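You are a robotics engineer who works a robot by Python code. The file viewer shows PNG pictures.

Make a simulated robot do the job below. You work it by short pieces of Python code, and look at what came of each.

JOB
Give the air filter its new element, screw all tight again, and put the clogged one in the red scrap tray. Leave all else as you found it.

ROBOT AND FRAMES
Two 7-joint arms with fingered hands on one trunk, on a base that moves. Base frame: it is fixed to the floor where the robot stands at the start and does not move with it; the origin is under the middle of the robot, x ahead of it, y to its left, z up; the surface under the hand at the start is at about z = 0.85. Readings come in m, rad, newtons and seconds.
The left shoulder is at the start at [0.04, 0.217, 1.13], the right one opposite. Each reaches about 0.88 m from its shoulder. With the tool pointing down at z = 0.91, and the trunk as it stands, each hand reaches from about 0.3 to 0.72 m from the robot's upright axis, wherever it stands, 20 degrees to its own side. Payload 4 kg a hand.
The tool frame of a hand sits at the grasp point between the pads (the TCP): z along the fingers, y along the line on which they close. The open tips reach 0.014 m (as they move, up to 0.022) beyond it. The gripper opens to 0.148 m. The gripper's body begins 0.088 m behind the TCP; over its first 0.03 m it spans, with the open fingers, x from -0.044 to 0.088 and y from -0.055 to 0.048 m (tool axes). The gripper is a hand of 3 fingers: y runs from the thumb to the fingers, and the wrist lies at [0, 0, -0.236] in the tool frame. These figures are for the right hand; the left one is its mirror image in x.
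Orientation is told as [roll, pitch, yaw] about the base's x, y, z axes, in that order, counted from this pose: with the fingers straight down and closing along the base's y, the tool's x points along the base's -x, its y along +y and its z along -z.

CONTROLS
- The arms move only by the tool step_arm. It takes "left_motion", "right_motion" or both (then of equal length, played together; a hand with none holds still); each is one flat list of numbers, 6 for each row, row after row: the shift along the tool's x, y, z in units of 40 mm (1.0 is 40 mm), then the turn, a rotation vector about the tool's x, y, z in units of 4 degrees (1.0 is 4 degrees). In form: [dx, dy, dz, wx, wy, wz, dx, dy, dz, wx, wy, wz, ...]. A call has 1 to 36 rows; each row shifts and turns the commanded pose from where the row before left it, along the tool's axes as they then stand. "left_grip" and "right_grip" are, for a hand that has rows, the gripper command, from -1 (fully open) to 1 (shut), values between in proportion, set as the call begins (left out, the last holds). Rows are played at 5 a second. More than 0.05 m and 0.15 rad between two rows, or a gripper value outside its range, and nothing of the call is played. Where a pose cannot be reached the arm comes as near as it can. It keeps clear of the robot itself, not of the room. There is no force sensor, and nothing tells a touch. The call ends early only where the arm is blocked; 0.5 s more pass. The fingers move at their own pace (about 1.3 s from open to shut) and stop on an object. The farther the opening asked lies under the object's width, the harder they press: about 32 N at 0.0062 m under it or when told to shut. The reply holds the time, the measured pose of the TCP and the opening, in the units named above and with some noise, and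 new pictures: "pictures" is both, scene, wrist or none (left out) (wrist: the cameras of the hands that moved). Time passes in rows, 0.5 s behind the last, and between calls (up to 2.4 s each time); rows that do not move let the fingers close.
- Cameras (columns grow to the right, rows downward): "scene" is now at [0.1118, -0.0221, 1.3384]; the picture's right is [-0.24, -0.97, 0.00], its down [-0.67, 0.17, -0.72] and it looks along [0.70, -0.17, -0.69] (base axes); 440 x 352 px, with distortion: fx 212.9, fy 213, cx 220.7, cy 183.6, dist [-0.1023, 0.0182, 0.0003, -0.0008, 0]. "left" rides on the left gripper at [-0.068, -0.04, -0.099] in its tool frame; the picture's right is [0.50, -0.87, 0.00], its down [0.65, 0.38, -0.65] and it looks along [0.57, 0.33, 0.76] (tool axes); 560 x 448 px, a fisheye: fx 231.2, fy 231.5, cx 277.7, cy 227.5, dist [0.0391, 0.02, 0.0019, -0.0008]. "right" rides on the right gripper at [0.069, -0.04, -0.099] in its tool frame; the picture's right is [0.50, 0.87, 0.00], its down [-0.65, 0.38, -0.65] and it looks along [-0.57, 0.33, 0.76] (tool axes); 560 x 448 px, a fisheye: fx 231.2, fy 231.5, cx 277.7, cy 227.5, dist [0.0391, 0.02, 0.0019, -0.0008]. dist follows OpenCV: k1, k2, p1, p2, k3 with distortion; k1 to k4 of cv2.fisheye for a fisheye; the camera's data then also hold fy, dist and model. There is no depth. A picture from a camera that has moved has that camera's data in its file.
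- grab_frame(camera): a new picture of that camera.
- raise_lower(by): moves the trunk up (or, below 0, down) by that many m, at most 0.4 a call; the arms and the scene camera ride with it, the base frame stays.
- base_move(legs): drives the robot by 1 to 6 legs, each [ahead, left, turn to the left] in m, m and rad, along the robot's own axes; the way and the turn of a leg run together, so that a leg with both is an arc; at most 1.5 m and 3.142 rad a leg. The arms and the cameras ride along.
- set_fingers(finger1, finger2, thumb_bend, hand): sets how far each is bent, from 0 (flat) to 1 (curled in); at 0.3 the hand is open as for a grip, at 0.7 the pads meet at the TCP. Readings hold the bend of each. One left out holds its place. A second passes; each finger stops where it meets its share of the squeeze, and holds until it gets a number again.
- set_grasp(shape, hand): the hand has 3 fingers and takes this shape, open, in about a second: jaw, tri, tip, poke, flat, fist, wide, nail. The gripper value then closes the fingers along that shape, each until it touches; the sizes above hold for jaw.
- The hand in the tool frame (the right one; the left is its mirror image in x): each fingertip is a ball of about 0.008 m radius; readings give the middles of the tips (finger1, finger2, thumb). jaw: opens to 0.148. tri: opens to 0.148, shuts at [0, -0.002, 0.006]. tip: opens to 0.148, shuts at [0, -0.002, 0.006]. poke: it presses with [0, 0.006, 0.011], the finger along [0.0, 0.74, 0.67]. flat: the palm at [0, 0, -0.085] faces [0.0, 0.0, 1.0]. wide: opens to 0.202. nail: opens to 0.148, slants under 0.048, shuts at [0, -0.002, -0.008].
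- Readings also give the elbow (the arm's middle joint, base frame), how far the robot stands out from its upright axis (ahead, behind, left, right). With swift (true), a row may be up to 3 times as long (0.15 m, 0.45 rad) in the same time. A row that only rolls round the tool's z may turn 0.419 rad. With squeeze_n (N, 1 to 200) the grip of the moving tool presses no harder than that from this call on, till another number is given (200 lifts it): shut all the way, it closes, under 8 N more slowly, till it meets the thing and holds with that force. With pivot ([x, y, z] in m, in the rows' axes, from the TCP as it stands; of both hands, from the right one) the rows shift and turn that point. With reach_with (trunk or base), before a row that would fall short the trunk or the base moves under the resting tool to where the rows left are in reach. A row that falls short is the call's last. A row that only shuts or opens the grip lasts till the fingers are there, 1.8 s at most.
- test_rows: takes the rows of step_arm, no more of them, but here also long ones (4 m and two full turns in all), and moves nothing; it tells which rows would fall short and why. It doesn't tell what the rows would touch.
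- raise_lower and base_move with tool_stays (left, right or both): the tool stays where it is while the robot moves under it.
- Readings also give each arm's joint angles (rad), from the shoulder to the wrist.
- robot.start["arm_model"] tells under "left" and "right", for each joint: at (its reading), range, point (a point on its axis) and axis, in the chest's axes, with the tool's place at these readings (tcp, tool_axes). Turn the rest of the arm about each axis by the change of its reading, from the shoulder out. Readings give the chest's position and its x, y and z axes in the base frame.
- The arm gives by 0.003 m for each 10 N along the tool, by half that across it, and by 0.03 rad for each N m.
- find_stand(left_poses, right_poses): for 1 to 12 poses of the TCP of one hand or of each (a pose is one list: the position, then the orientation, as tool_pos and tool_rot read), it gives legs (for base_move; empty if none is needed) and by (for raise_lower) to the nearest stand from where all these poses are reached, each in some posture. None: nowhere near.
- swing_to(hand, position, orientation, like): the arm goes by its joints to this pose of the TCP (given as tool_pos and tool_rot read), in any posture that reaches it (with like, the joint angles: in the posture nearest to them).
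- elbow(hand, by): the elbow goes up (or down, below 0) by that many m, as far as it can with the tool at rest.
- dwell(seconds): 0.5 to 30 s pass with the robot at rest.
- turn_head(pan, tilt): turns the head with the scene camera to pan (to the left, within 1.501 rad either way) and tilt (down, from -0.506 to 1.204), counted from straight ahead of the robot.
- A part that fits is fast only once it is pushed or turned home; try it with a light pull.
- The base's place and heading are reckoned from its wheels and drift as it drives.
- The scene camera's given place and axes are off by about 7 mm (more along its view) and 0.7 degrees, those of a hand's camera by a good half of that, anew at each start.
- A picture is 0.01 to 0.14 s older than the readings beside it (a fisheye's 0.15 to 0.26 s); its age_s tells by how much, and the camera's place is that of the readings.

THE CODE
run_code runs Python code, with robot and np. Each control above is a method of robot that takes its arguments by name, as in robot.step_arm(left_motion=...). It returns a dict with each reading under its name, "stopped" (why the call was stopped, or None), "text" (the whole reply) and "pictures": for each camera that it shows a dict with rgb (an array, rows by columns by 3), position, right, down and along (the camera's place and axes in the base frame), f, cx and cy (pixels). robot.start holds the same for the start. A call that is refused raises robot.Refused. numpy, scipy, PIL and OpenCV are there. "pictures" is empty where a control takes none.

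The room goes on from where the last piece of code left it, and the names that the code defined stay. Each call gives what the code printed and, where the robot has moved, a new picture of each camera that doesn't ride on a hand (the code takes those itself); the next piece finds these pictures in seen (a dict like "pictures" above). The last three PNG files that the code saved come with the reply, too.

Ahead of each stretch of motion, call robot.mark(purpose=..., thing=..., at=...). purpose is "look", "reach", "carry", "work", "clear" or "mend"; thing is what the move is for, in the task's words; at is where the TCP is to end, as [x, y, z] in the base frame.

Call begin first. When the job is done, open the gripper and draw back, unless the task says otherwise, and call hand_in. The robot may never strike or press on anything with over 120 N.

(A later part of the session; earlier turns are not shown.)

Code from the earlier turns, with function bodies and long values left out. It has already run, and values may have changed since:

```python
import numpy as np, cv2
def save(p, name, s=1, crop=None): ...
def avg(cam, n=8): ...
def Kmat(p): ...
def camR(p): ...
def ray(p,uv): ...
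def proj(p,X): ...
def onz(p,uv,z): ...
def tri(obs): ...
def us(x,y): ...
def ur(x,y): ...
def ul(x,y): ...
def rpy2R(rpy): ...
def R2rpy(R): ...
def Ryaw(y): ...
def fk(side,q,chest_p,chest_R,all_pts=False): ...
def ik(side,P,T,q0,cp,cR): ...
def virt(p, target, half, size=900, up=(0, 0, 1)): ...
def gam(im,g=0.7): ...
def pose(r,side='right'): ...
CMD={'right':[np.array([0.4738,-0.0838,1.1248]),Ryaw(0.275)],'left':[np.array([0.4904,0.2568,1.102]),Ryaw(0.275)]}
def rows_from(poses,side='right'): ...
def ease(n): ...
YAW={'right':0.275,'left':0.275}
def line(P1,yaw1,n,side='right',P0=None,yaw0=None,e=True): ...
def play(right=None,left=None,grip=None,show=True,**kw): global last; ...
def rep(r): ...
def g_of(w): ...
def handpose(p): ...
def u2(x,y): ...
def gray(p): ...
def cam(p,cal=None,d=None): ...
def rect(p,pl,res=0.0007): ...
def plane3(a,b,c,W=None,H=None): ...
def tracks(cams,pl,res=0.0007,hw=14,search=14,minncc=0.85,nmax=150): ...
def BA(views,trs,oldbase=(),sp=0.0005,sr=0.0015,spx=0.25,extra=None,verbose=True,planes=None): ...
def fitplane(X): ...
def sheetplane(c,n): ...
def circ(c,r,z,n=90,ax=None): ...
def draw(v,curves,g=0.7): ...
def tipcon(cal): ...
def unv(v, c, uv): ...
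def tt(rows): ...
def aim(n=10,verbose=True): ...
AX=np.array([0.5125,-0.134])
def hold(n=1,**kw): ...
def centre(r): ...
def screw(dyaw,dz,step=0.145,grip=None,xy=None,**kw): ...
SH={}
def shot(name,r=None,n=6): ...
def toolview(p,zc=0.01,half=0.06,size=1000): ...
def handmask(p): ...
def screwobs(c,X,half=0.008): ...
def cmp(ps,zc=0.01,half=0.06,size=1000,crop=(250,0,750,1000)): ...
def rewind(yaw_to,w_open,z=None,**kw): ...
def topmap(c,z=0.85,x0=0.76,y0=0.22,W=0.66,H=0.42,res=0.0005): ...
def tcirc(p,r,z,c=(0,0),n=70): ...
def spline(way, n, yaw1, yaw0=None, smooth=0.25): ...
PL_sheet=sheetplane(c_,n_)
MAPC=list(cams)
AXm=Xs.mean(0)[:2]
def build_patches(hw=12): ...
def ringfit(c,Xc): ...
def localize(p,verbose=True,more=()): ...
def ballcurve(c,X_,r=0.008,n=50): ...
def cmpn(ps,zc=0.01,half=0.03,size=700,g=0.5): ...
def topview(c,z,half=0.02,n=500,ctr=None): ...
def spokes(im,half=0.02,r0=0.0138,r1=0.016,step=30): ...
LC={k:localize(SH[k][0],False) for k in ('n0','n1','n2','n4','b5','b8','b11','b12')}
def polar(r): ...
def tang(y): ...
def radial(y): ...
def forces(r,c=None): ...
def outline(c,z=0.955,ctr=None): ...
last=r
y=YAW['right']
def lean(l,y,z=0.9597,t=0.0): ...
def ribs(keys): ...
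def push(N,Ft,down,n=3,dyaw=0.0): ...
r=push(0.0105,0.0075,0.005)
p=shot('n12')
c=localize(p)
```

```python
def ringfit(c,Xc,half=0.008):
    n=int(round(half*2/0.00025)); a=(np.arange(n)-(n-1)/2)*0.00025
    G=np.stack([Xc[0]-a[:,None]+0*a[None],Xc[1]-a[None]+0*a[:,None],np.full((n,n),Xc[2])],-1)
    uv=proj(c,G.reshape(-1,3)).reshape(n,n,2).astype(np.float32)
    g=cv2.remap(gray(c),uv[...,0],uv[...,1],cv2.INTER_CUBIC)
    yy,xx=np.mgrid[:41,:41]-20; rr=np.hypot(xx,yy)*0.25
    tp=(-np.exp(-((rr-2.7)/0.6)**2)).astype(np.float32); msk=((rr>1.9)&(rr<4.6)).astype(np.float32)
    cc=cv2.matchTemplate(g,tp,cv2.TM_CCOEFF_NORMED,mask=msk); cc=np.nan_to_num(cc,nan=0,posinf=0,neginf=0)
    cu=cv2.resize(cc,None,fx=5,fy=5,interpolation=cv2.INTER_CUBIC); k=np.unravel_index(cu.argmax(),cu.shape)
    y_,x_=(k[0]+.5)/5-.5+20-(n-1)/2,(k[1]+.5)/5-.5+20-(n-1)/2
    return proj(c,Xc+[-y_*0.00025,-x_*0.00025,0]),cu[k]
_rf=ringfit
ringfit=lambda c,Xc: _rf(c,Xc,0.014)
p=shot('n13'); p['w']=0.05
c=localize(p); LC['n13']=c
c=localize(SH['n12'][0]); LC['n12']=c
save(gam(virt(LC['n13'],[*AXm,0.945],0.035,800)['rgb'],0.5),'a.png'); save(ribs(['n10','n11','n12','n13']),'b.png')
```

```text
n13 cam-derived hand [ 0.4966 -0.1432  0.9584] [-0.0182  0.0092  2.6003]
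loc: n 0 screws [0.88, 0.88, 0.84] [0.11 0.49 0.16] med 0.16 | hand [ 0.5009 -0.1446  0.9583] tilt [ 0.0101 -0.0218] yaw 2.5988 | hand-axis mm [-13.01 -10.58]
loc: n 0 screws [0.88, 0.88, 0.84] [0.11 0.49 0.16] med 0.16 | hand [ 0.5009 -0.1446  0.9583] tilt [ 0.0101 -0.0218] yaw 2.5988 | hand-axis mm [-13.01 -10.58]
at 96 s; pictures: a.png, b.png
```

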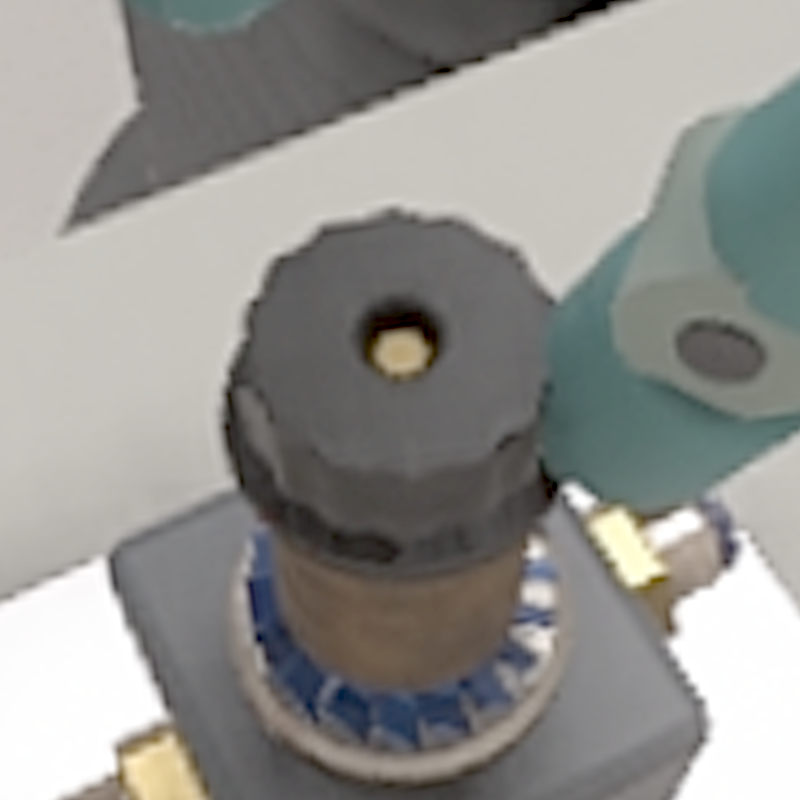

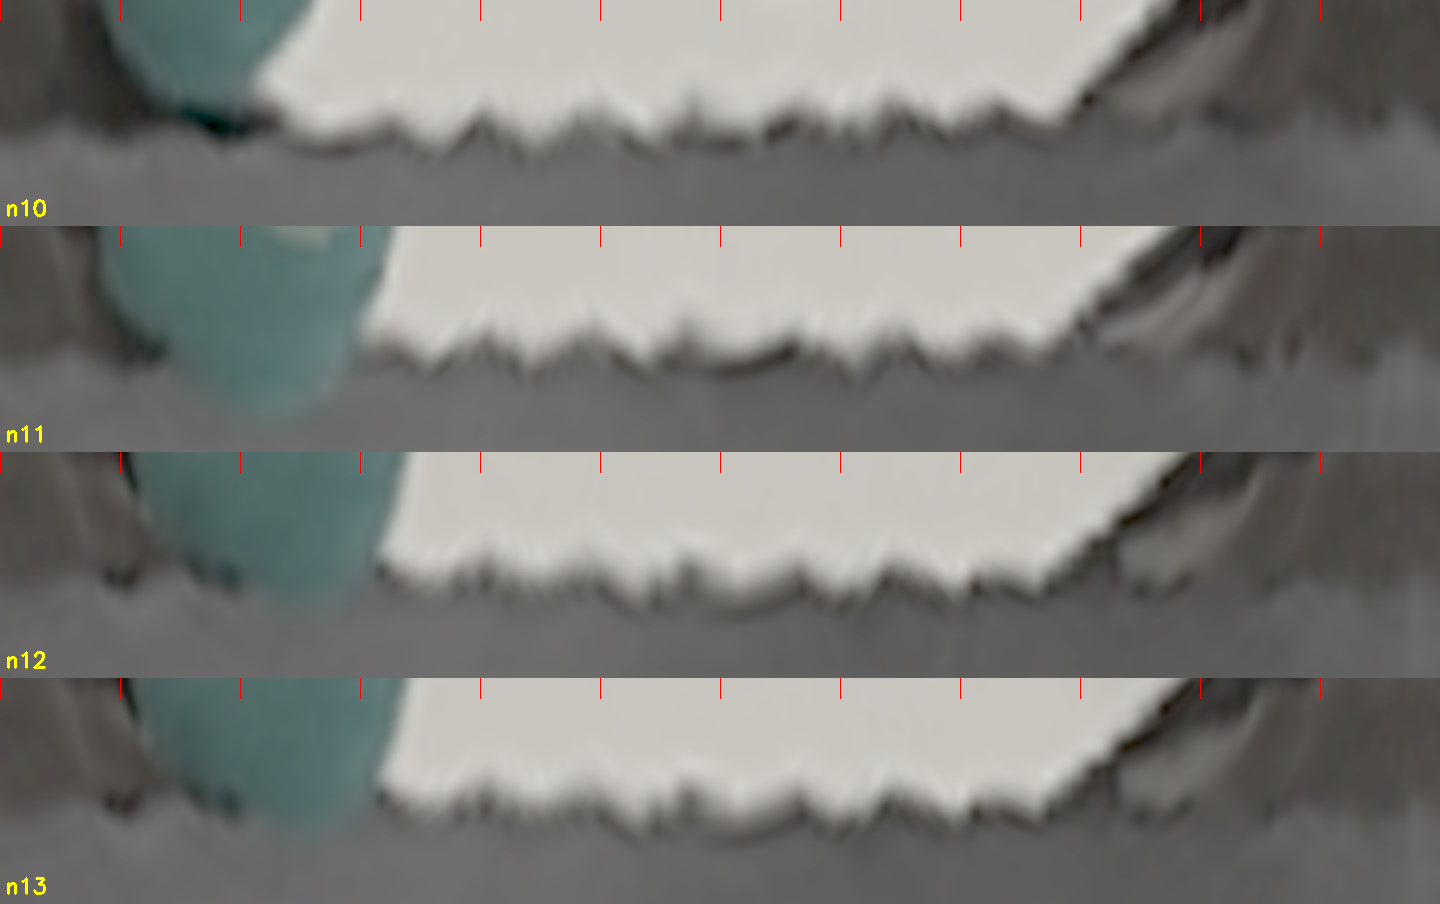

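```python
r=robot.dwell(seconds=0.5); last=r; rep(r); print(polar(r)); forces(r)
p=shot('n14'); p['w']=0.05; c=localize(p); LC['n14']=c
save(gam(virt(c,[*AXm,0.945],0.035,800)['rgb'],0.5),'a.png'); save(ribs(['n10','n13','n14']),'b.png')
```

```text
t 96.1 stopped None | P [ 0.4951 -0.1431  0.9579] yaw cmd 2.585 dP mm [ 3.   8.  -0.7] dR [ 0.006 -0.011  0.023]
   w 0.0477 bend [0.52, 0.52, 0.56] tips [[0.0344, 0.0208, 0.0059], [-0.0349, 0.0214, 0.0058], [0.0005, -0.0314, 0.0031]] q [1.803, 1.012, -1.639, 2.142, -2.046, 1.951, -0.271]
[(40.2, 0.8, 5.9), (40.9, -1.1, 5.8), (31.4, 0.5, 3.1)]
   thumb R 17.7 ang 1.625 z 0.9551 | give: normal 7.8 tang -3.4 z -0.7 mm
n14 cam-derived hand [ 0.4958 -0.1431  0.9571] [-0.0115  0.0054  2.6081]
loc: n 0 screws [0.87, 0.89, 0.85] [0.27 0.16 0.31] med 0.27 | hand [ 0.4965 -0.1426  0.9563] tilt [ 0.0089 -0.0116] yaw 2.6105 | hand-axis mm [-17.46  -8.57]
at 96 s; pictures: scene, a.png, b.png
```

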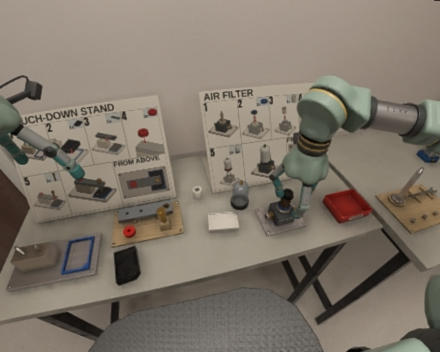

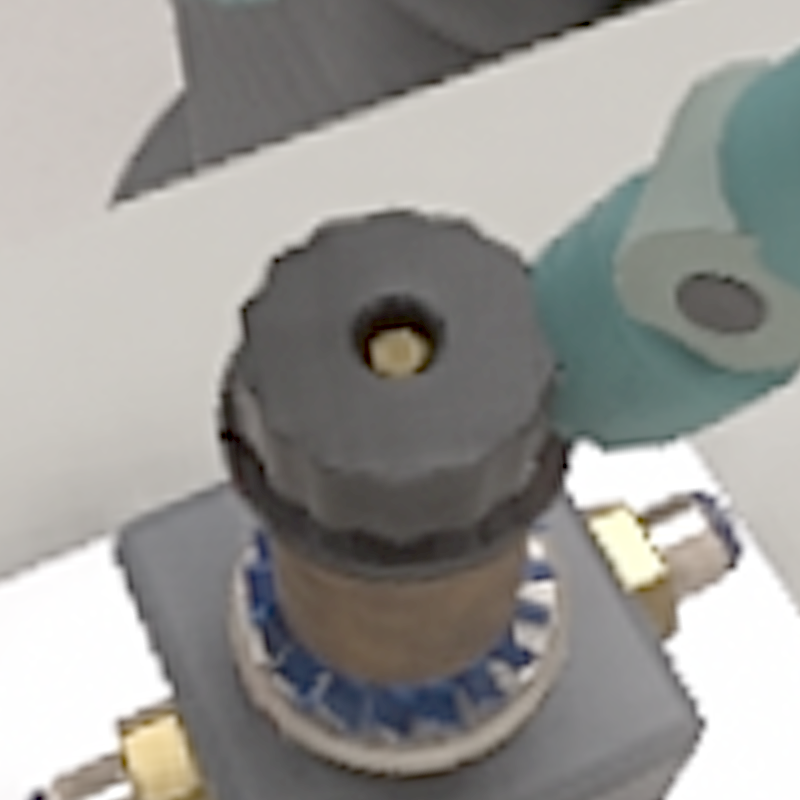

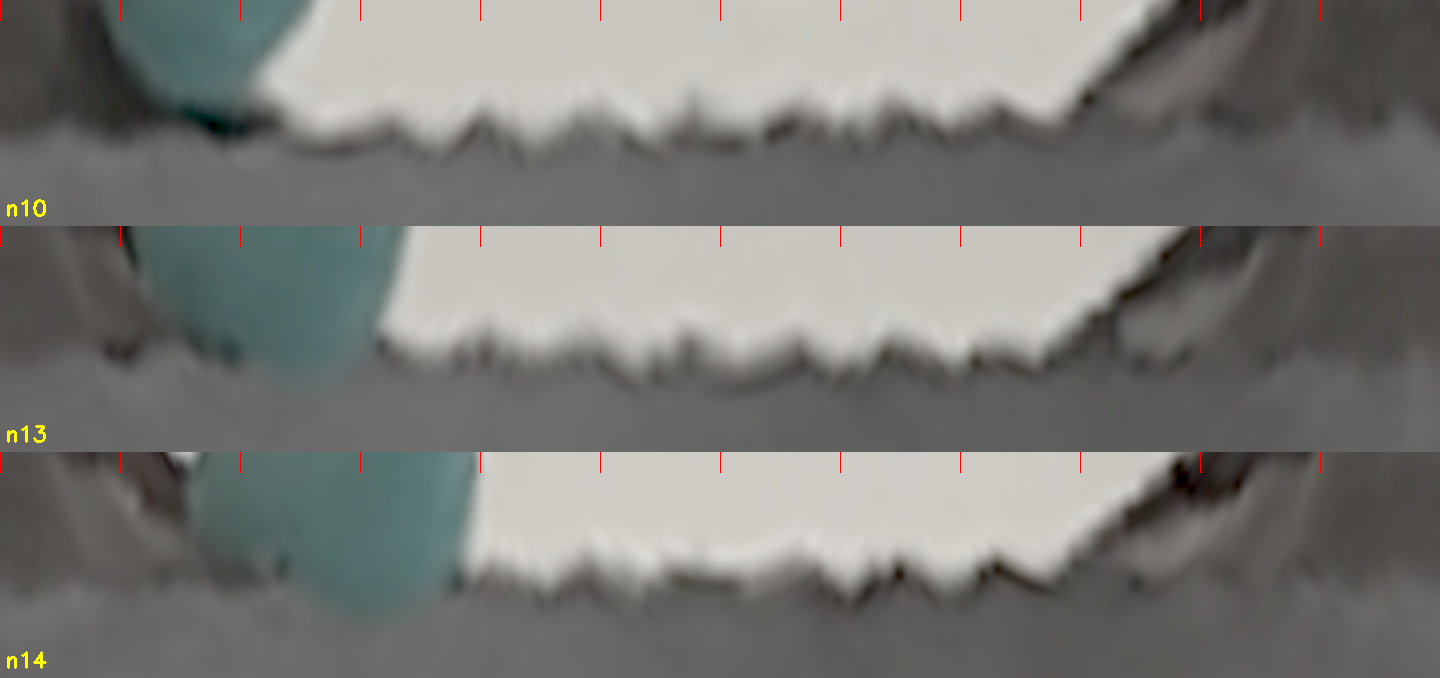

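```python
r=push(0.0085,0.005,0.005,n=2)
r=robot.dwell(seconds=0.5); last=r; forces(r)
p=shot('n15'); p['w']=0.05; c=localize(p); LC['n15']=c
save(gam(virt(c,[*AXm,0.945],0.035,800)['rgb'],0.5),'a.png'); save(ribs(['n10','n14','n15']),'b.png')
```

```text
cmd change mm [-1.5 -0.8 -3.4]
t 97.2 stopped None | P [ 0.4938 -0.1437  0.9554] yaw cmd 2.585 dP mm [3.2 8.2 0.2] dR [ 0.009 -0.014  0.023]
   w 0.0498 bend [0.52, 0.52, 0.53] tips [[0.0344, 0.0208, 0.0059], [-0.0349, 0.0214, 0.0058], [-0.0003, -0.0328, 0.0026]] q [1.799, 1.019, -1.637, 2.149, -2.049, 1.946, -0.265]
[(40.2, 0.8, 5.9), (40.9, -1.1, 5.8), (32.8, -0.3, 2.6)]
   thumb R 18.8 ang 1.690 z 0.9533 | give: normal 7.7 tang -4.2 z 0.2 mm
   thumb R 19.8 ang 1.686 z 0.9529 | give: normal 8.3 tang -3.4 z 4.0 mm
n15 cam-derived hand [ 0.4939 -0.1444  0.9586] [-0.0228  0.0074  2.6052]
loc: n 0 screws [0.89, 0.91, 0.88] [0.34 0.14 0.29] med 0.29 | hand [ 0.4945 -0.1449  0.9573] tilt [ 0.0162 -0.0188] yaw 2.6082 | hand-axis mm [-19.41 -10.89]
at 98 s; pictures: scene, a.png, b.png
```

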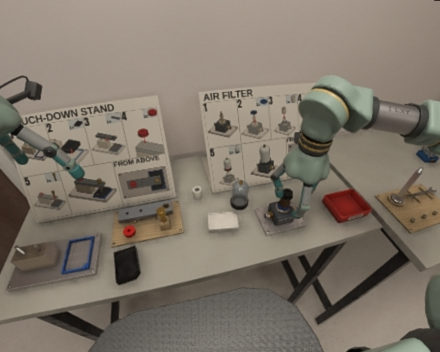

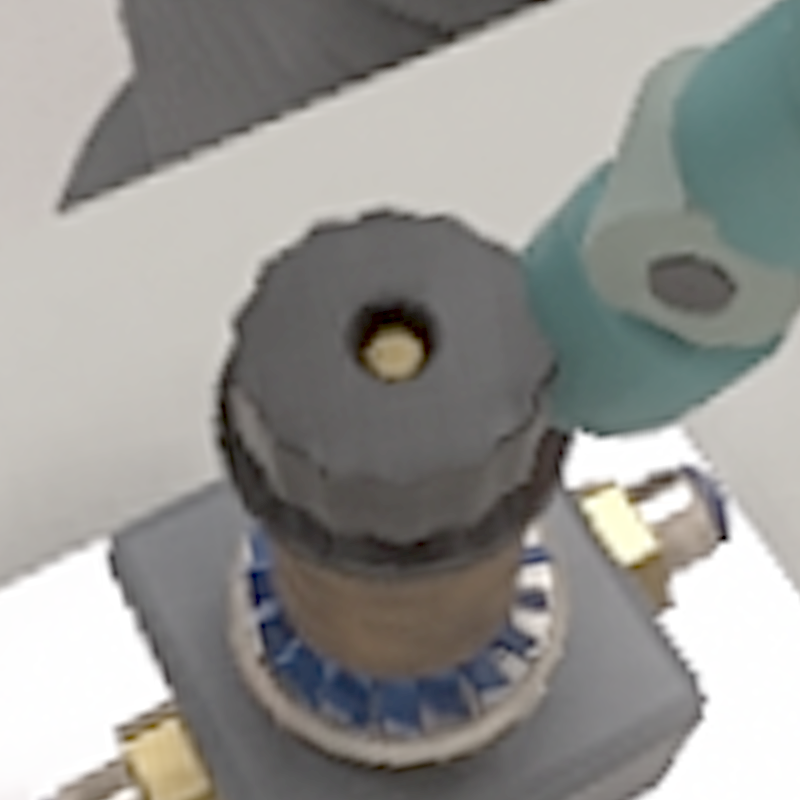

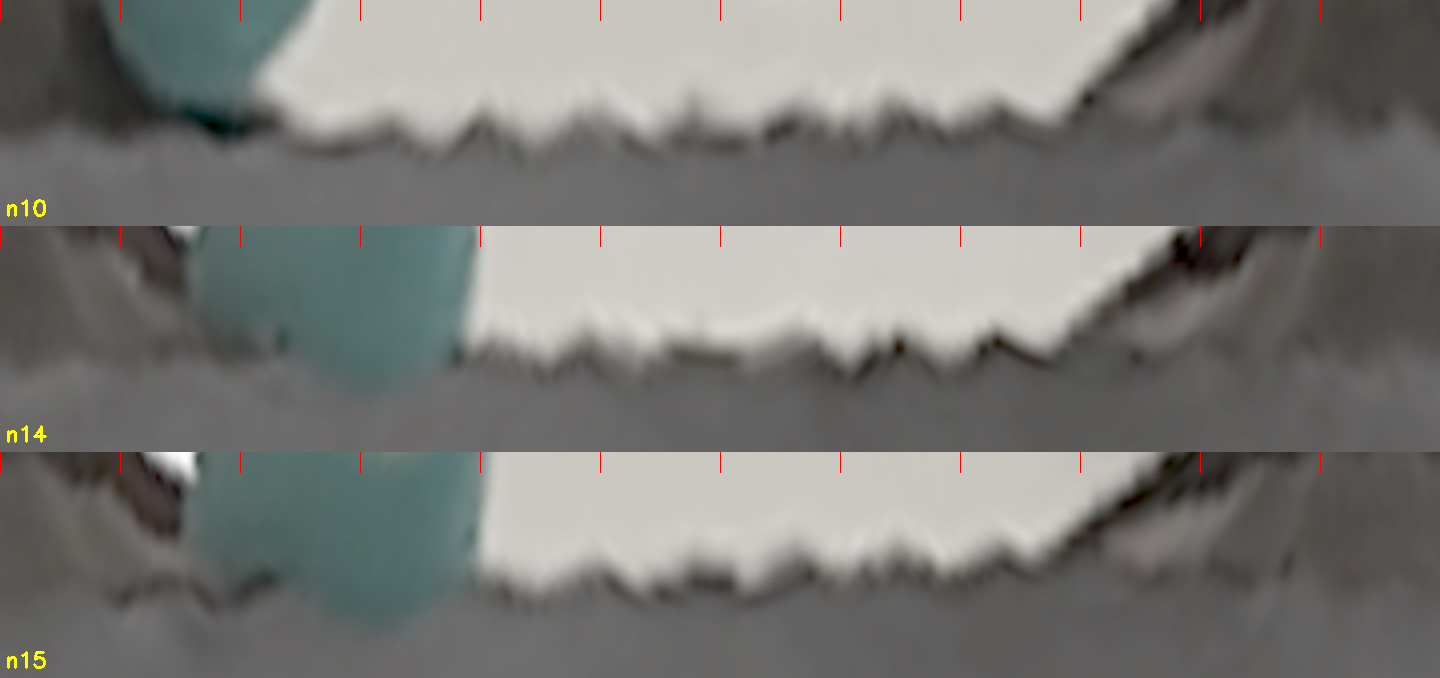

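```python
def sheetview(c,res=0.0003):
    o,u,v,W,H=PL_sheet; a,b=np.meshgrid(np.arange(int(W/res))*res,np.arange(int(H/res))*res)
    uv=proj(c,(o+a[...,None]*u+b[...,None]*v).reshape(-1,3)).reshape(*a.shape,2).astype(np.float32)
    im=cv2.remap(c['rgb'],uv[...,0],uv[...,1],cv2.INTER_CUBIC).astype(np.float32)
    m=cv2.remap(handmask(c),uv[...,0],uv[...,1],cv2.INTER_NEAREST).astype(np.float32)
    sc=np.linalg.norm(np.gradient(uv,axis=0),axis=2)*np.linalg.norm(np.gradient(uv,axis=1),axis=2)
    return im,cv2.GaussianBlur(cv2.erode(m,np.ones((15,15),np.uint8)),(0,0),4)*sc**3
acc=0;wt=0
for c in MAPC+[LC[k] for k in ('n0','n1','n2','n4','n5','b11','b12')]+[localize(SH[k][0],False) for k in ('b6','b9')]:
    im,w=sheetview(c); acc=acc+im*w[...,None]; wt=wt+w
mos=np.clip(acc/np.maximum(wt,1e-20)[...,None],0,255).astype(np.uint8)
save(gam(mos,0.7),'a.png')
```

```text
at 98 s; pictures: a.png
```

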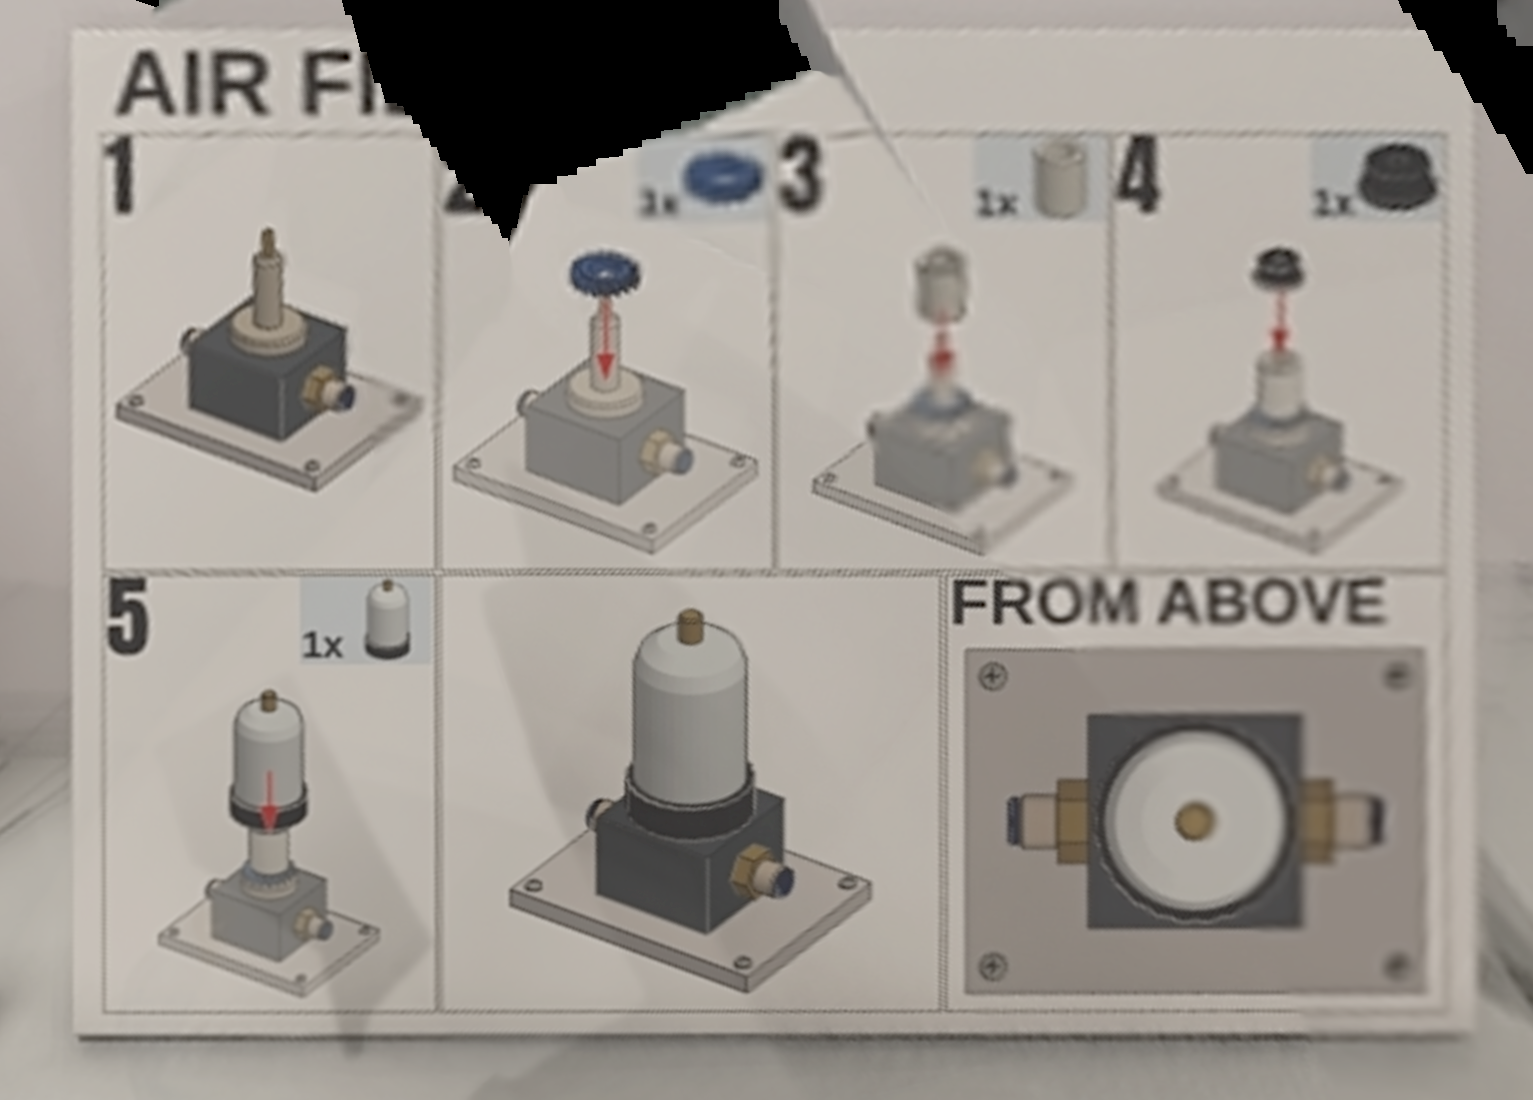

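```python
robot.mark(purpose='mend',thing='nut (grip anew with all three fingers)',at=[*AX,0.959])
y=YAW['right']
r=play(line([*AX,0.959],y,4),grip=g_of(0.044))
r=hold(grip=g_of(0.0195)); print(polar(r)); forces(r)
p=shot('n16'); p['w']=0.024; LC['n16']=localize(p)
robot.mark(purpose='work',thing='break the nut loose',at=[*AX,0.959])
pl=[lean(0.005,y,0.959),lean(0.010,y,0.958)]+[lean(0.011,y+a,0.9575,t) for a,t in ((0.08,0.001),(0.16,0.002),(0.24,0.003),(0.30,0.004))]
r=play(pl); print(polar(r)); forces(r)
r=robot.dwell(seconds=0.5); last=r; rep(r); print(polar(r)); forces(r)
p=shot('n17'); p['w']=0.024; LC['n17']=localize(p)
save(cmpn([SH['n16'][0],p]),'a.png',1.4); save(ribs(['n10','n16','n17']),'b.png')
```

```text
t 99.2 stopped None | P [ 0.5131 -0.133   0.9568] yaw cmd 2.585 dP mm [ 0.6  1.  -2.2] dR [-0.001 -0.001  0.008]
   w 0.0461 bend [0.57, 0.58, 0.57] tips [[0.0273, 0.016, 0.0064], [-0.0262, 0.015, 0.0054], [-0.0003, -0.0311, 0.0061]] q [1.796, 0.951, -1.648, 2.051, -2.049, 1.958, -0.291]
t 100.5 stopped None | P [ 0.5125 -0.1349  0.9587] yaw cmd 2.585 dP mm [ 0.  -0.9 -0.3] dR [-0.004  0.     0.007]
   w 0.0275 bend [0.66, 0.67, 0.63] tips [[0.0148, 0.0083, 0.0038], [-0.0136, 0.0078, 0.0044], [-0.0002, -0.0174, 0.0045]] q [1.801, 0.948, -1.649, 2.047, -2.049, 1.965, -0.293]
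[(17.0, -0.2, 3.8), (15.7, 0.0, 4.4), (17.4, -0.2, 4.5)]
   thumb R 16.6 ang 1.004 z 0.9541 | give: normal -0.8 tang -0.5 z -0.3 mm
n16 cam-derived hand [ 0.514  -0.1349  0.9581] [0.0023 0.0043 2.5922]
loc: n 1 screws [0.86, 0.89, 0.82] [0.27 0.09 0.22] med 0.15 | hand [ 0.514  -0.1337  0.957 ] tilt [-0.0019 -0.0026] yaw 2.5958 | hand-axis mm [0.09 0.35]
t 102.4 stopped None | P [ 0.513  -0.1381  0.9584] yaw cmd 2.885 dP mm [7.2 5.5 0.9] dR [ 0.013 -0.015 -0.002]
   w 0.0246 bend [0.7, 0.69, 0.63] tips [[0.0089, 0.0069, 0.0032], [-0.0155, 0.0007, 0.0015], [-0.0002, -0.0174, 0.0045]] q [1.824, 0.984, -1.672, 2.077, -2.033, 1.923, -0.572]
[(11.2, 1.5, 3.2), (13.8, 7.1, 1.5), (17.4, -0.2, 4.5)]
   thumb R 13.7 ang 1.211 z 0.9542 | give: normal 7.7 tang -4.8 z 0.9 mm
t 102.9 stopped None | P [ 0.513  -0.1381  0.9584] yaw cmd 2.885 dP mm [7.2 5.5 0.9] dR [ 0.014 -0.014  0.   ]
   w 0.0246 bend [0.7, 0.69, 0.63] tips [[0.0089, 0.0069, 0.0032], [-0.0155, 0.0007, 0.0015], [-0.0002, -0.0174, 0.0045]] q [1.824, 0.984, -1.67, 2.077, -2.033, 1.923, -0.572]
[(11.2, 1.5, 3.2), (13.8, 7.1, 1.5), (17.4, -0.2, 4.5)]
   thumb R 13.7 ang 1.214 z 0.9542 | give: normal 7.7 tang -4.8 z 0.9 mm
n17 cam-derived hand [ 0.5134 -0.1393  0.9566] [-0.0178  0.0125  2.8857]
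loc: n 0 screws [0.86, 0.88, 0.56, 0.41] [0.14 0.18] med 0.16 | hand [ 0.5141 -0.1385  0.9568] tilt [ 0.0154 -0.0172] yaw 2.8882 | hand-axis mm [ 0.14 -4.4 ]
at 103 s; pictures: scene, a.png, b.png
```

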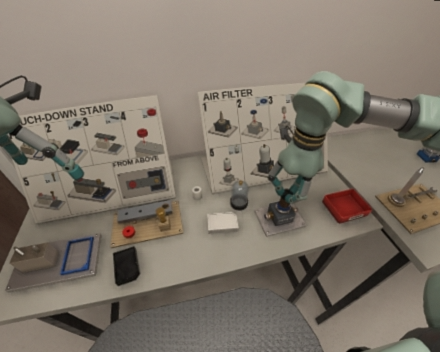

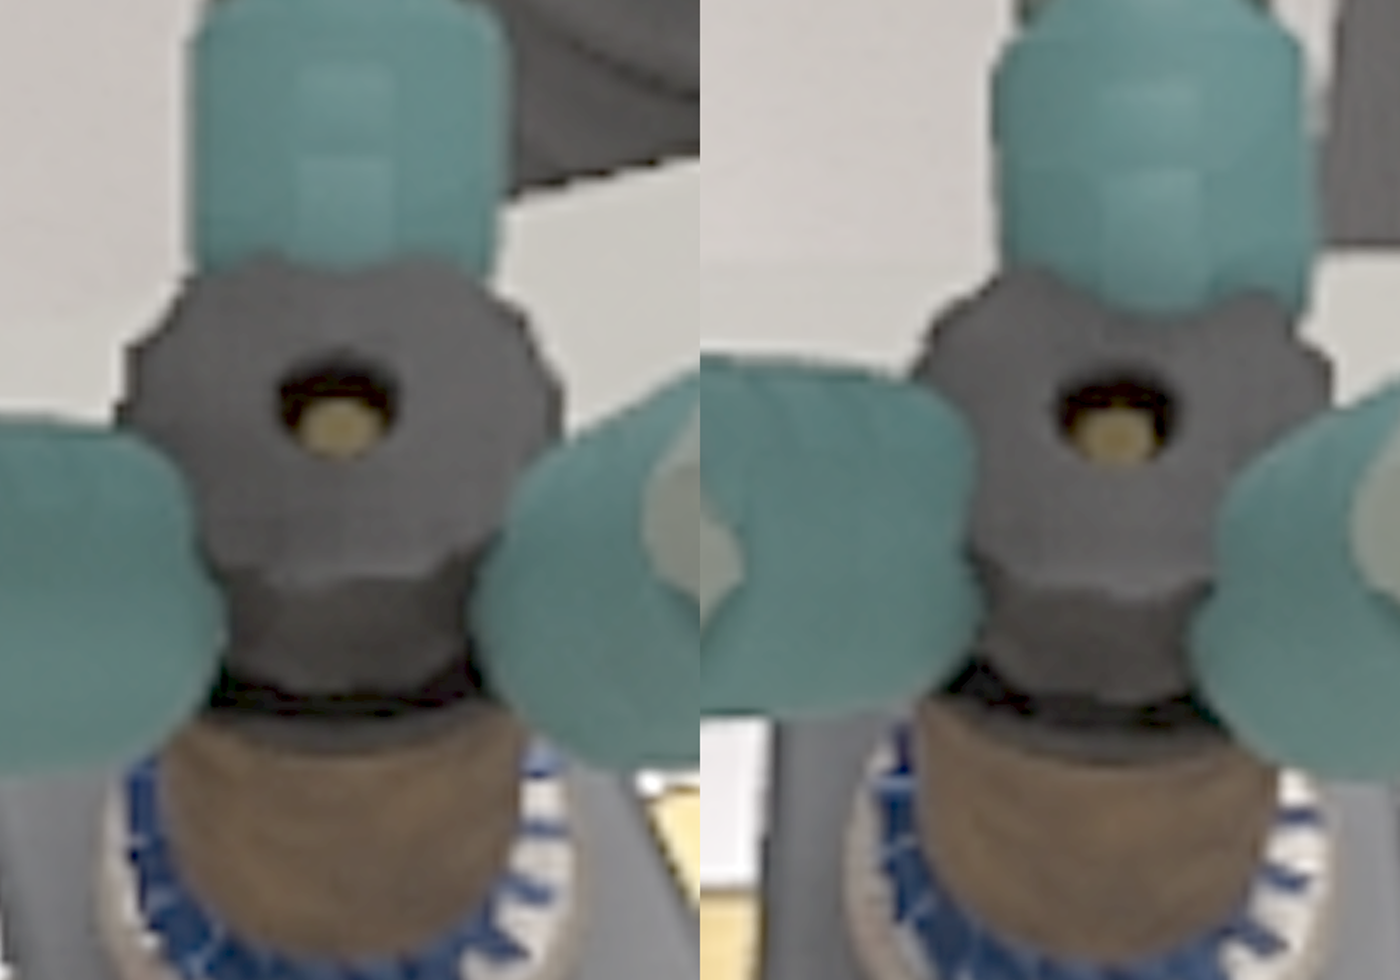

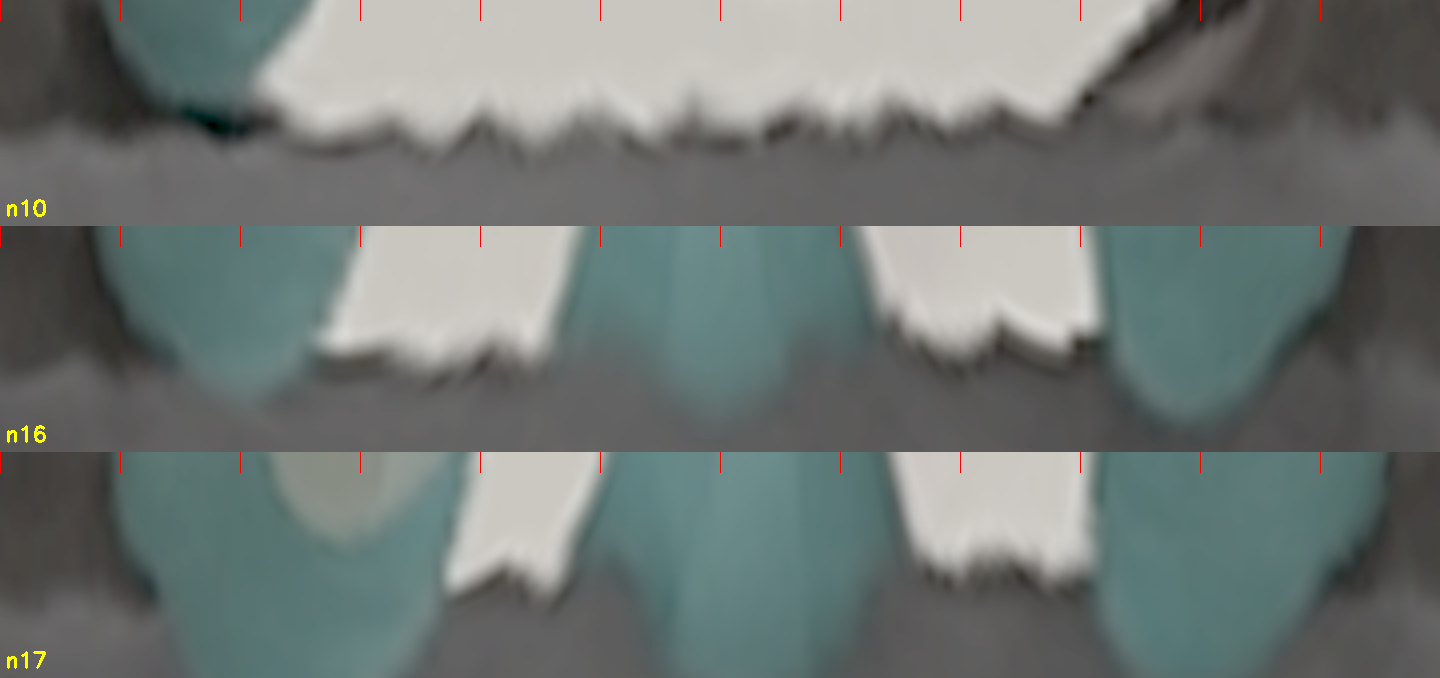

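```python
Cp=np.array([-0.0095,-0.0055])
def at_nut(y,C,z,ln=0.0,t=0.0):
    T=Ryaw(y); nt=np.array([0.5,-0.866,0]) if C[0]<0 else np.array([-0.5,-0.866,0])   # thumb's contact normal (tool)
    n=(T@nt)[:2]; tg=np.array([-n[1],n[0]])
    return (np.r_[AX-(T@np.r_[C,0])[:2]-ln*n+t*tg,z],y)
def contacts(r,c=None):
    P,T=pose(r); ax=AX
    if c is not None: P,T,ax=c['P'],c['T'],AXm
    C=(T.T@(np.r_[ax,P[2]-0.005]-P))[:2]; out=[]
    for q,a in zip(np.array(r['right_fingertips']),(30,150,270)):
        e=q[:2]-C; out.append('R %.1f lead %.0f z %.4f'%(np.linalg.norm(e)*1000,(a-np.degrees(np.arctan2(e[1],e[0]))+180)%360-180,(P+T@q)[2]-0.0018))
    print('   nut in tool',np.round(C*1000,1),' | '.join(out))
y=YAW['right']
robot.mark(purpose='mend',thing='nut (pinch it between thumb and one finger)',at=list(at_nut(y,Cp,0.959)[0]))
r=play([(np.array([*AX,0.959]),y)]*3+line(at_nut(y,Cp,0.959)[0],y,2,P0=[*AX,0.959],e=False),grip=g_of(0.050)); contacts(r)
r=robot.set_fingers(finger2=0.655,thumb_bend=0.655,hand='right'); last=r; rep(r); print(polar(r)); contacts(r)
p=shot('n18'); p['w']=0.03; LC['n18']=localize(p); contacts(r,LC['n18'])
save(gam(virt(LC['n18'],[*AXm,0.945],0.035,800)['rgb'],0.5),'a.png'); save(ribs(['n10','n16','n18']),'b.png')
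```

```text
t 104.5 stopped None | P [ 0.519  -0.1426  0.9572] yaw cmd 2.885 dP mm [-1.3 -0.9 -1.8] dR [0.    0.004 0.009]
   w 0.0492 bend [0.56, 0.56, 0.57] tips [[0.0293, 0.0171, 0.0066], [-0.0278, 0.017, 0.0069], [-0.0001, -0.0328, 0.0066]] q [1.826, 0.963, -1.689, 2.019, -2.028, 1.936, -0.628]
   nut in tool [-8.4 -6.7] R 44.6 lead -2 z 0.9487 | R 30.7 lead 21 z 0.9486 | R 27.3 lead -18 z 0.9488
t 105.8 stopped None | P [ 0.5213 -0.1383  0.9612] yaw cmd 2.885 dP mm [1.  3.4 2.2] dR [0.002 0.006 0.005]
   w 0.0278 bend [0.56, 0.6, 0.65] tips [[0.0293, 0.0171, 0.0066], [-0.0202, 0.0146, 0.0093], [0.0003, -0.0148, 0.0053]] q [1.831, 0.956, -1.688, 2.011, -2.023, 1.943, -0.63]
[(33.9, 0.2, 6.6), (24.8, -2.5, 9.3), (14.8, 0.3, 5.3)]
   nut in tool [-9.6 -2. ] R 43.3 lead 4 z 0.9526 | R 19.7 lead 27 z 0.9502 | R 16.2 lead -38 z 0.9541
n18 cam-derived hand [ 0.5226 -0.138   0.9604] [-0.0012 -0.0053  2.8932]
loc: n 0 screws [0.85, 0.86, 0.53] [0.13 0.22] med 0.17 | hand [ 0.5235 -0.1373  0.96  ] tilt [0.0036 0.0043] yaw 2.8958 | hand-axis mm [ 9.53 -3.27]
   nut in tool [-10.   -0.8] R 43.2 lead 5 z 0.9514 | R 18.5 lead 27 z 0.9489 | R 17.4 lead -36 z 0.9529
at 106 s; pictures: scene, a.png, b.png
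```

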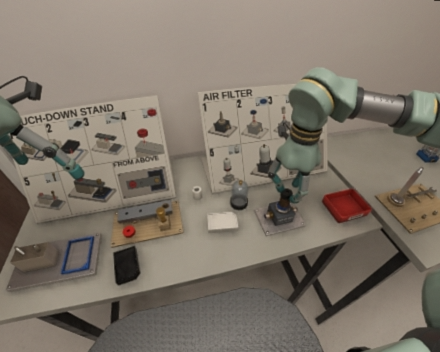

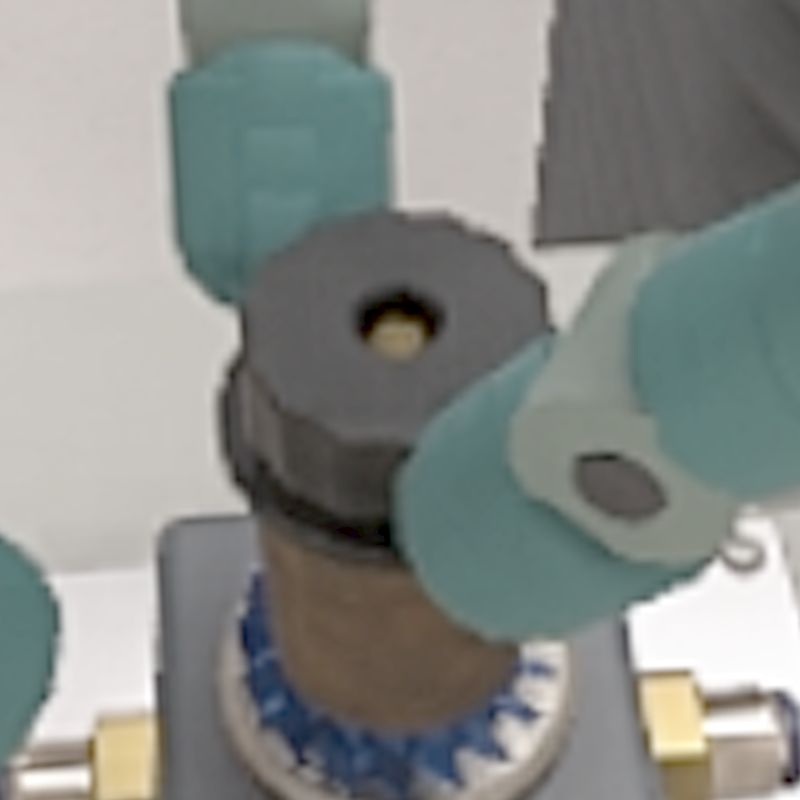

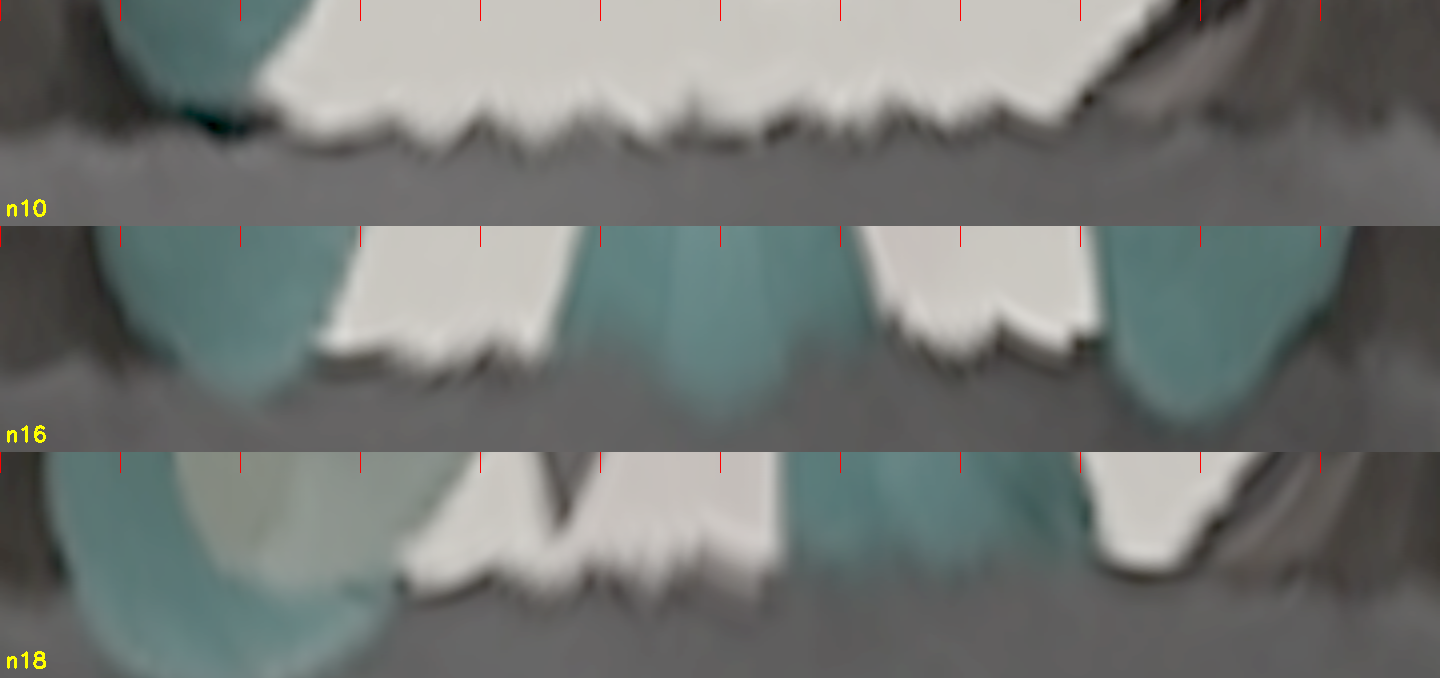

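```python
robot.mark(purpose='work',thing='break the nut loose',at=list(at_nut(y+0.35,Cp,0.959,0.003,0.004)[0]))
pl=[at_nut(y+a,Cp,0.959,ln,t) for a,ln,t in ((0.07,0.002,0.001),(0.15,0.003,0.002),(0.25,0.003,0.003),(0.35,0.003,0.004),(0.35,0.003,0.004),(0.35,0.003,0.004))]
r=play(pl); print(polar(r)); contacts(r)
p=shot('n19'); p['w']=0.03; LC['n19']=localize(p); contacts(r,LC['n19'])
save(gam(virt(LC['n19'],[*AXm,0.945],0.035,800)['rgb'],0.5),'a.png'); save(ribs(['n10','n18','n19']),'b.png')
```

```text
t 107.7 stopped None | P [ 0.5192 -0.1378  0.9602] yaw cmd 3.235 dP mm [1.6 1.8 1.2] dR [ 0.    -0.005  0.002]
   w 0.0332 bend [0.56, 0.63, 0.64] tips [[0.0293, 0.0171, 0.0066], [-0.0147, 0.0139, 0.008], [0.0005, -0.0225, 0.0078]] q [1.859, 0.956, -1.721, 2.028, -2.007, 1.911, -0.948]
[(33.9, 0.2, 6.6), (19.7, -4.7, 8.0), (22.5, 0.5, 7.8)]
   nut in tool [-6.3 -4.4] R 41.6 lead -1 z 0.9519 | R 20.1 lead 35 z 0.9503 | R 19.3 lead -21 z 0.9506
n19 cam-derived hand [ 0.5206 -0.1373  0.9588] [-0.0016  0.0034 -3.0457]
loc: n 2 screws [0.88, 0.83, 0.8, 0.84] [0.16 0.27 0.63 1.43] med 0.27 | hand [ 0.521  -0.1375  0.9597] tilt [ 0.0041 -0.0034] yaw -3.0474 | hand-axis mm [ 7.05 -3.44]
   nut in tool [-6.7 -4.1] R 41.8 lead -0 z 0.9514 | R 19.7 lead 36 z 0.9498 | R 19.8 lead -21 z 0.9502
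at 108 s; pictures: scene, a.png, b.png
```

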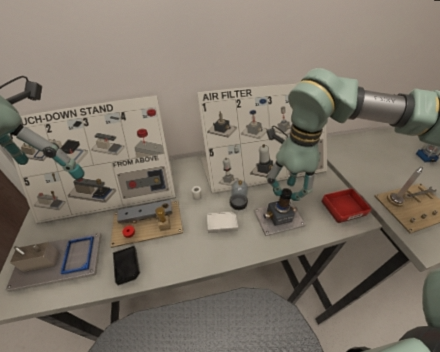

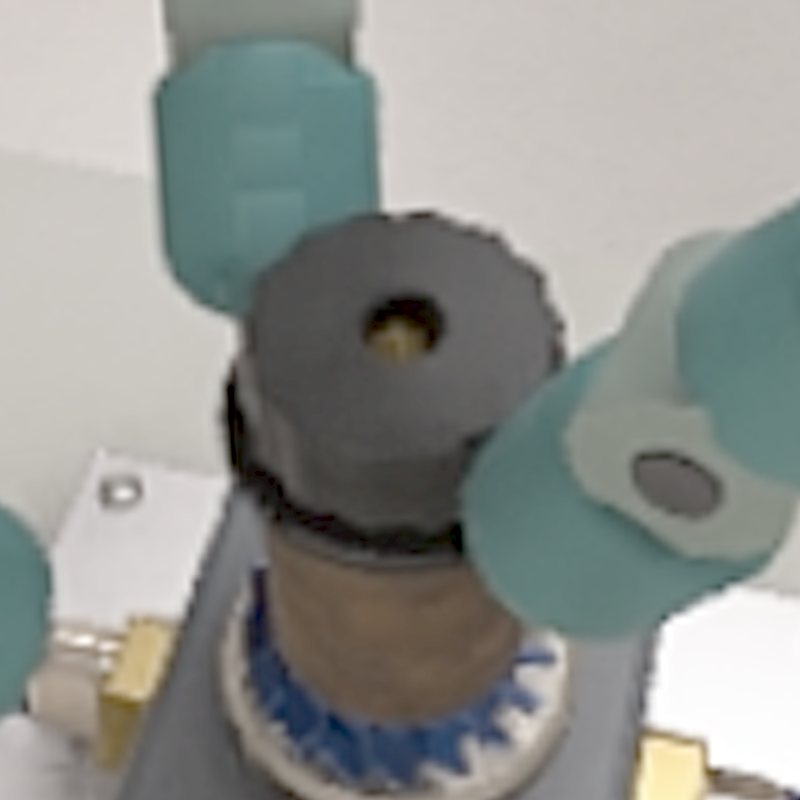

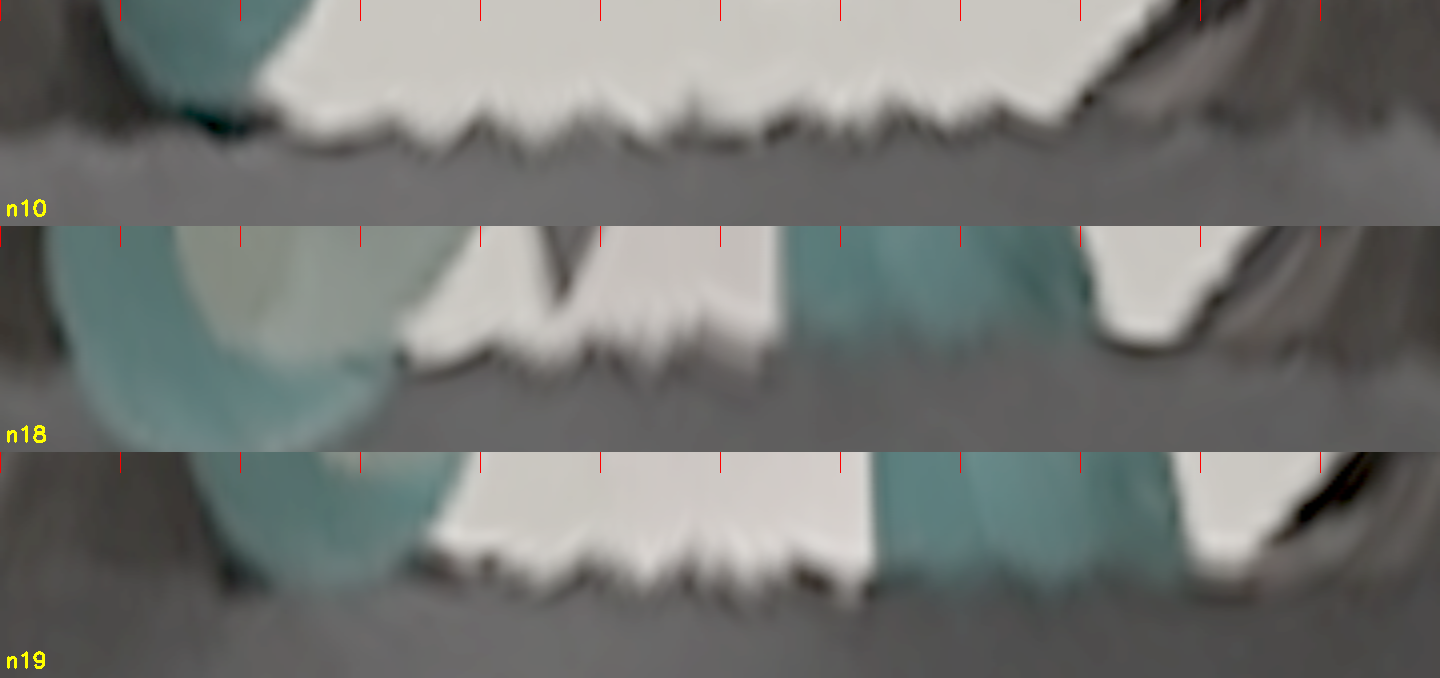

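```python
y=YAW['right']
robot.mark(purpose='mend',thing='nut (seat the thumb on its flange)',at=list(lean(0.027,y,0.951)[0]))
r=robot.set_fingers(finger1=0.52,finger2=0.52,thumb_bend=0.58,hand='right'); last=r; rep(r); print(polar(r)); contacts(r)
pl=[lean(0.009,y,0.9605),lean(0.013,y,0.959),lean(0.018,y,0.956),lean(0.023,y,0.953),lean(0.027,y,0.951),lean(0.027,y,0.951),lean(0.027,y,0.951)]
r=play(pl); print(polar(r)); forces(r); contacts(r)
p=shot('n20'); p['w']=0.05; LC['n20']=localize(p); contacts(r,LC['n20'])
save(gam(virt(LC['n20'],[*AXm,0.945],0.035,800)['rgb'],0.5),'a.png'); save(ribs(['n10','n19','n20']),'b.png')
```

```text
t 108.9 stopped None | P [ 0.519  -0.1398  0.9567] yaw cmd 3.235 dP mm [ 1.4 -0.2 -2.3] dR [-0.002  0.003  0.009]
   w 0.0489 bend [0.52, 0.52, 0.57] tips [[0.0361, 0.0208, 0.0062], [-0.0351, 0.021, 0.0062], [0.0003, -0.032, 0.0057]] q [1.852, 0.958, -1.724, 2.032, -2.009, 1.908, -0.949]
[(41.7, -0.0, 6.2), (40.9, -0.6, 6.2), (32.0, 0.3, 5.7)]
   nut in tool [-5.9 -6.4] R 50.0 lead -3 z 0.9486 | R 40.1 lead 13 z 0.9488 | R 26.3 lead -14 z 0.9491
t 110.8 stopped None | P [ 0.5139 -0.1512  0.9475] yaw cmd 3.235 dP mm [-1.1  9.7 -3.5] dR [0.    0.    0.015]
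   w 0.0509 bend [0.52, 0.52, 0.55] tips [[0.0361, 0.0208, 0.0062], [-0.0351, 0.021, 0.0062], [0.0, -0.0352, 0.0062]] q [1.841, 1.011, -1.735, 2.065, -2.021, 1.888, -0.967]
[(41.7, -0.0, 6.2), (40.9, -0.6, 6.2), (35.2, 0.0, 6.2)]
   thumb R 18.0 ang 1.706 z 0.9413 | give: normal 9.7 tang -0.2 z -3.5 mm
   nut in tool [  0.5 -17.3] R 52.1 lead -17 z 0.9395 | R 52.2 lead 17 z 0.9395 | R 18.0 lead 2 z 0.9395
n20 cam-derived hand [ 0.5149 -0.1511  0.9474] [ 0.0003  0.0019 -3.0324]
loc: n 1 screws [0.89, 0.81, 0.8, 0.86] [0.1  0.25 0.51 1.54] med 0.32 | hand [ 0.5152 -0.1504  0.9471] tilt [ 0.0033 -0.0001] yaw -3.0305 | hand-axis mm [  1.3  -16.35]
   nut in tool [  0.5 -16.4] R 51.5 lead -16 z 0.9390 | R 51.6 lead 16 z 0.9390 | R 18.8 lead 2 z 0.9392
at 111 s; pictures: scene, a.png, b.png
```

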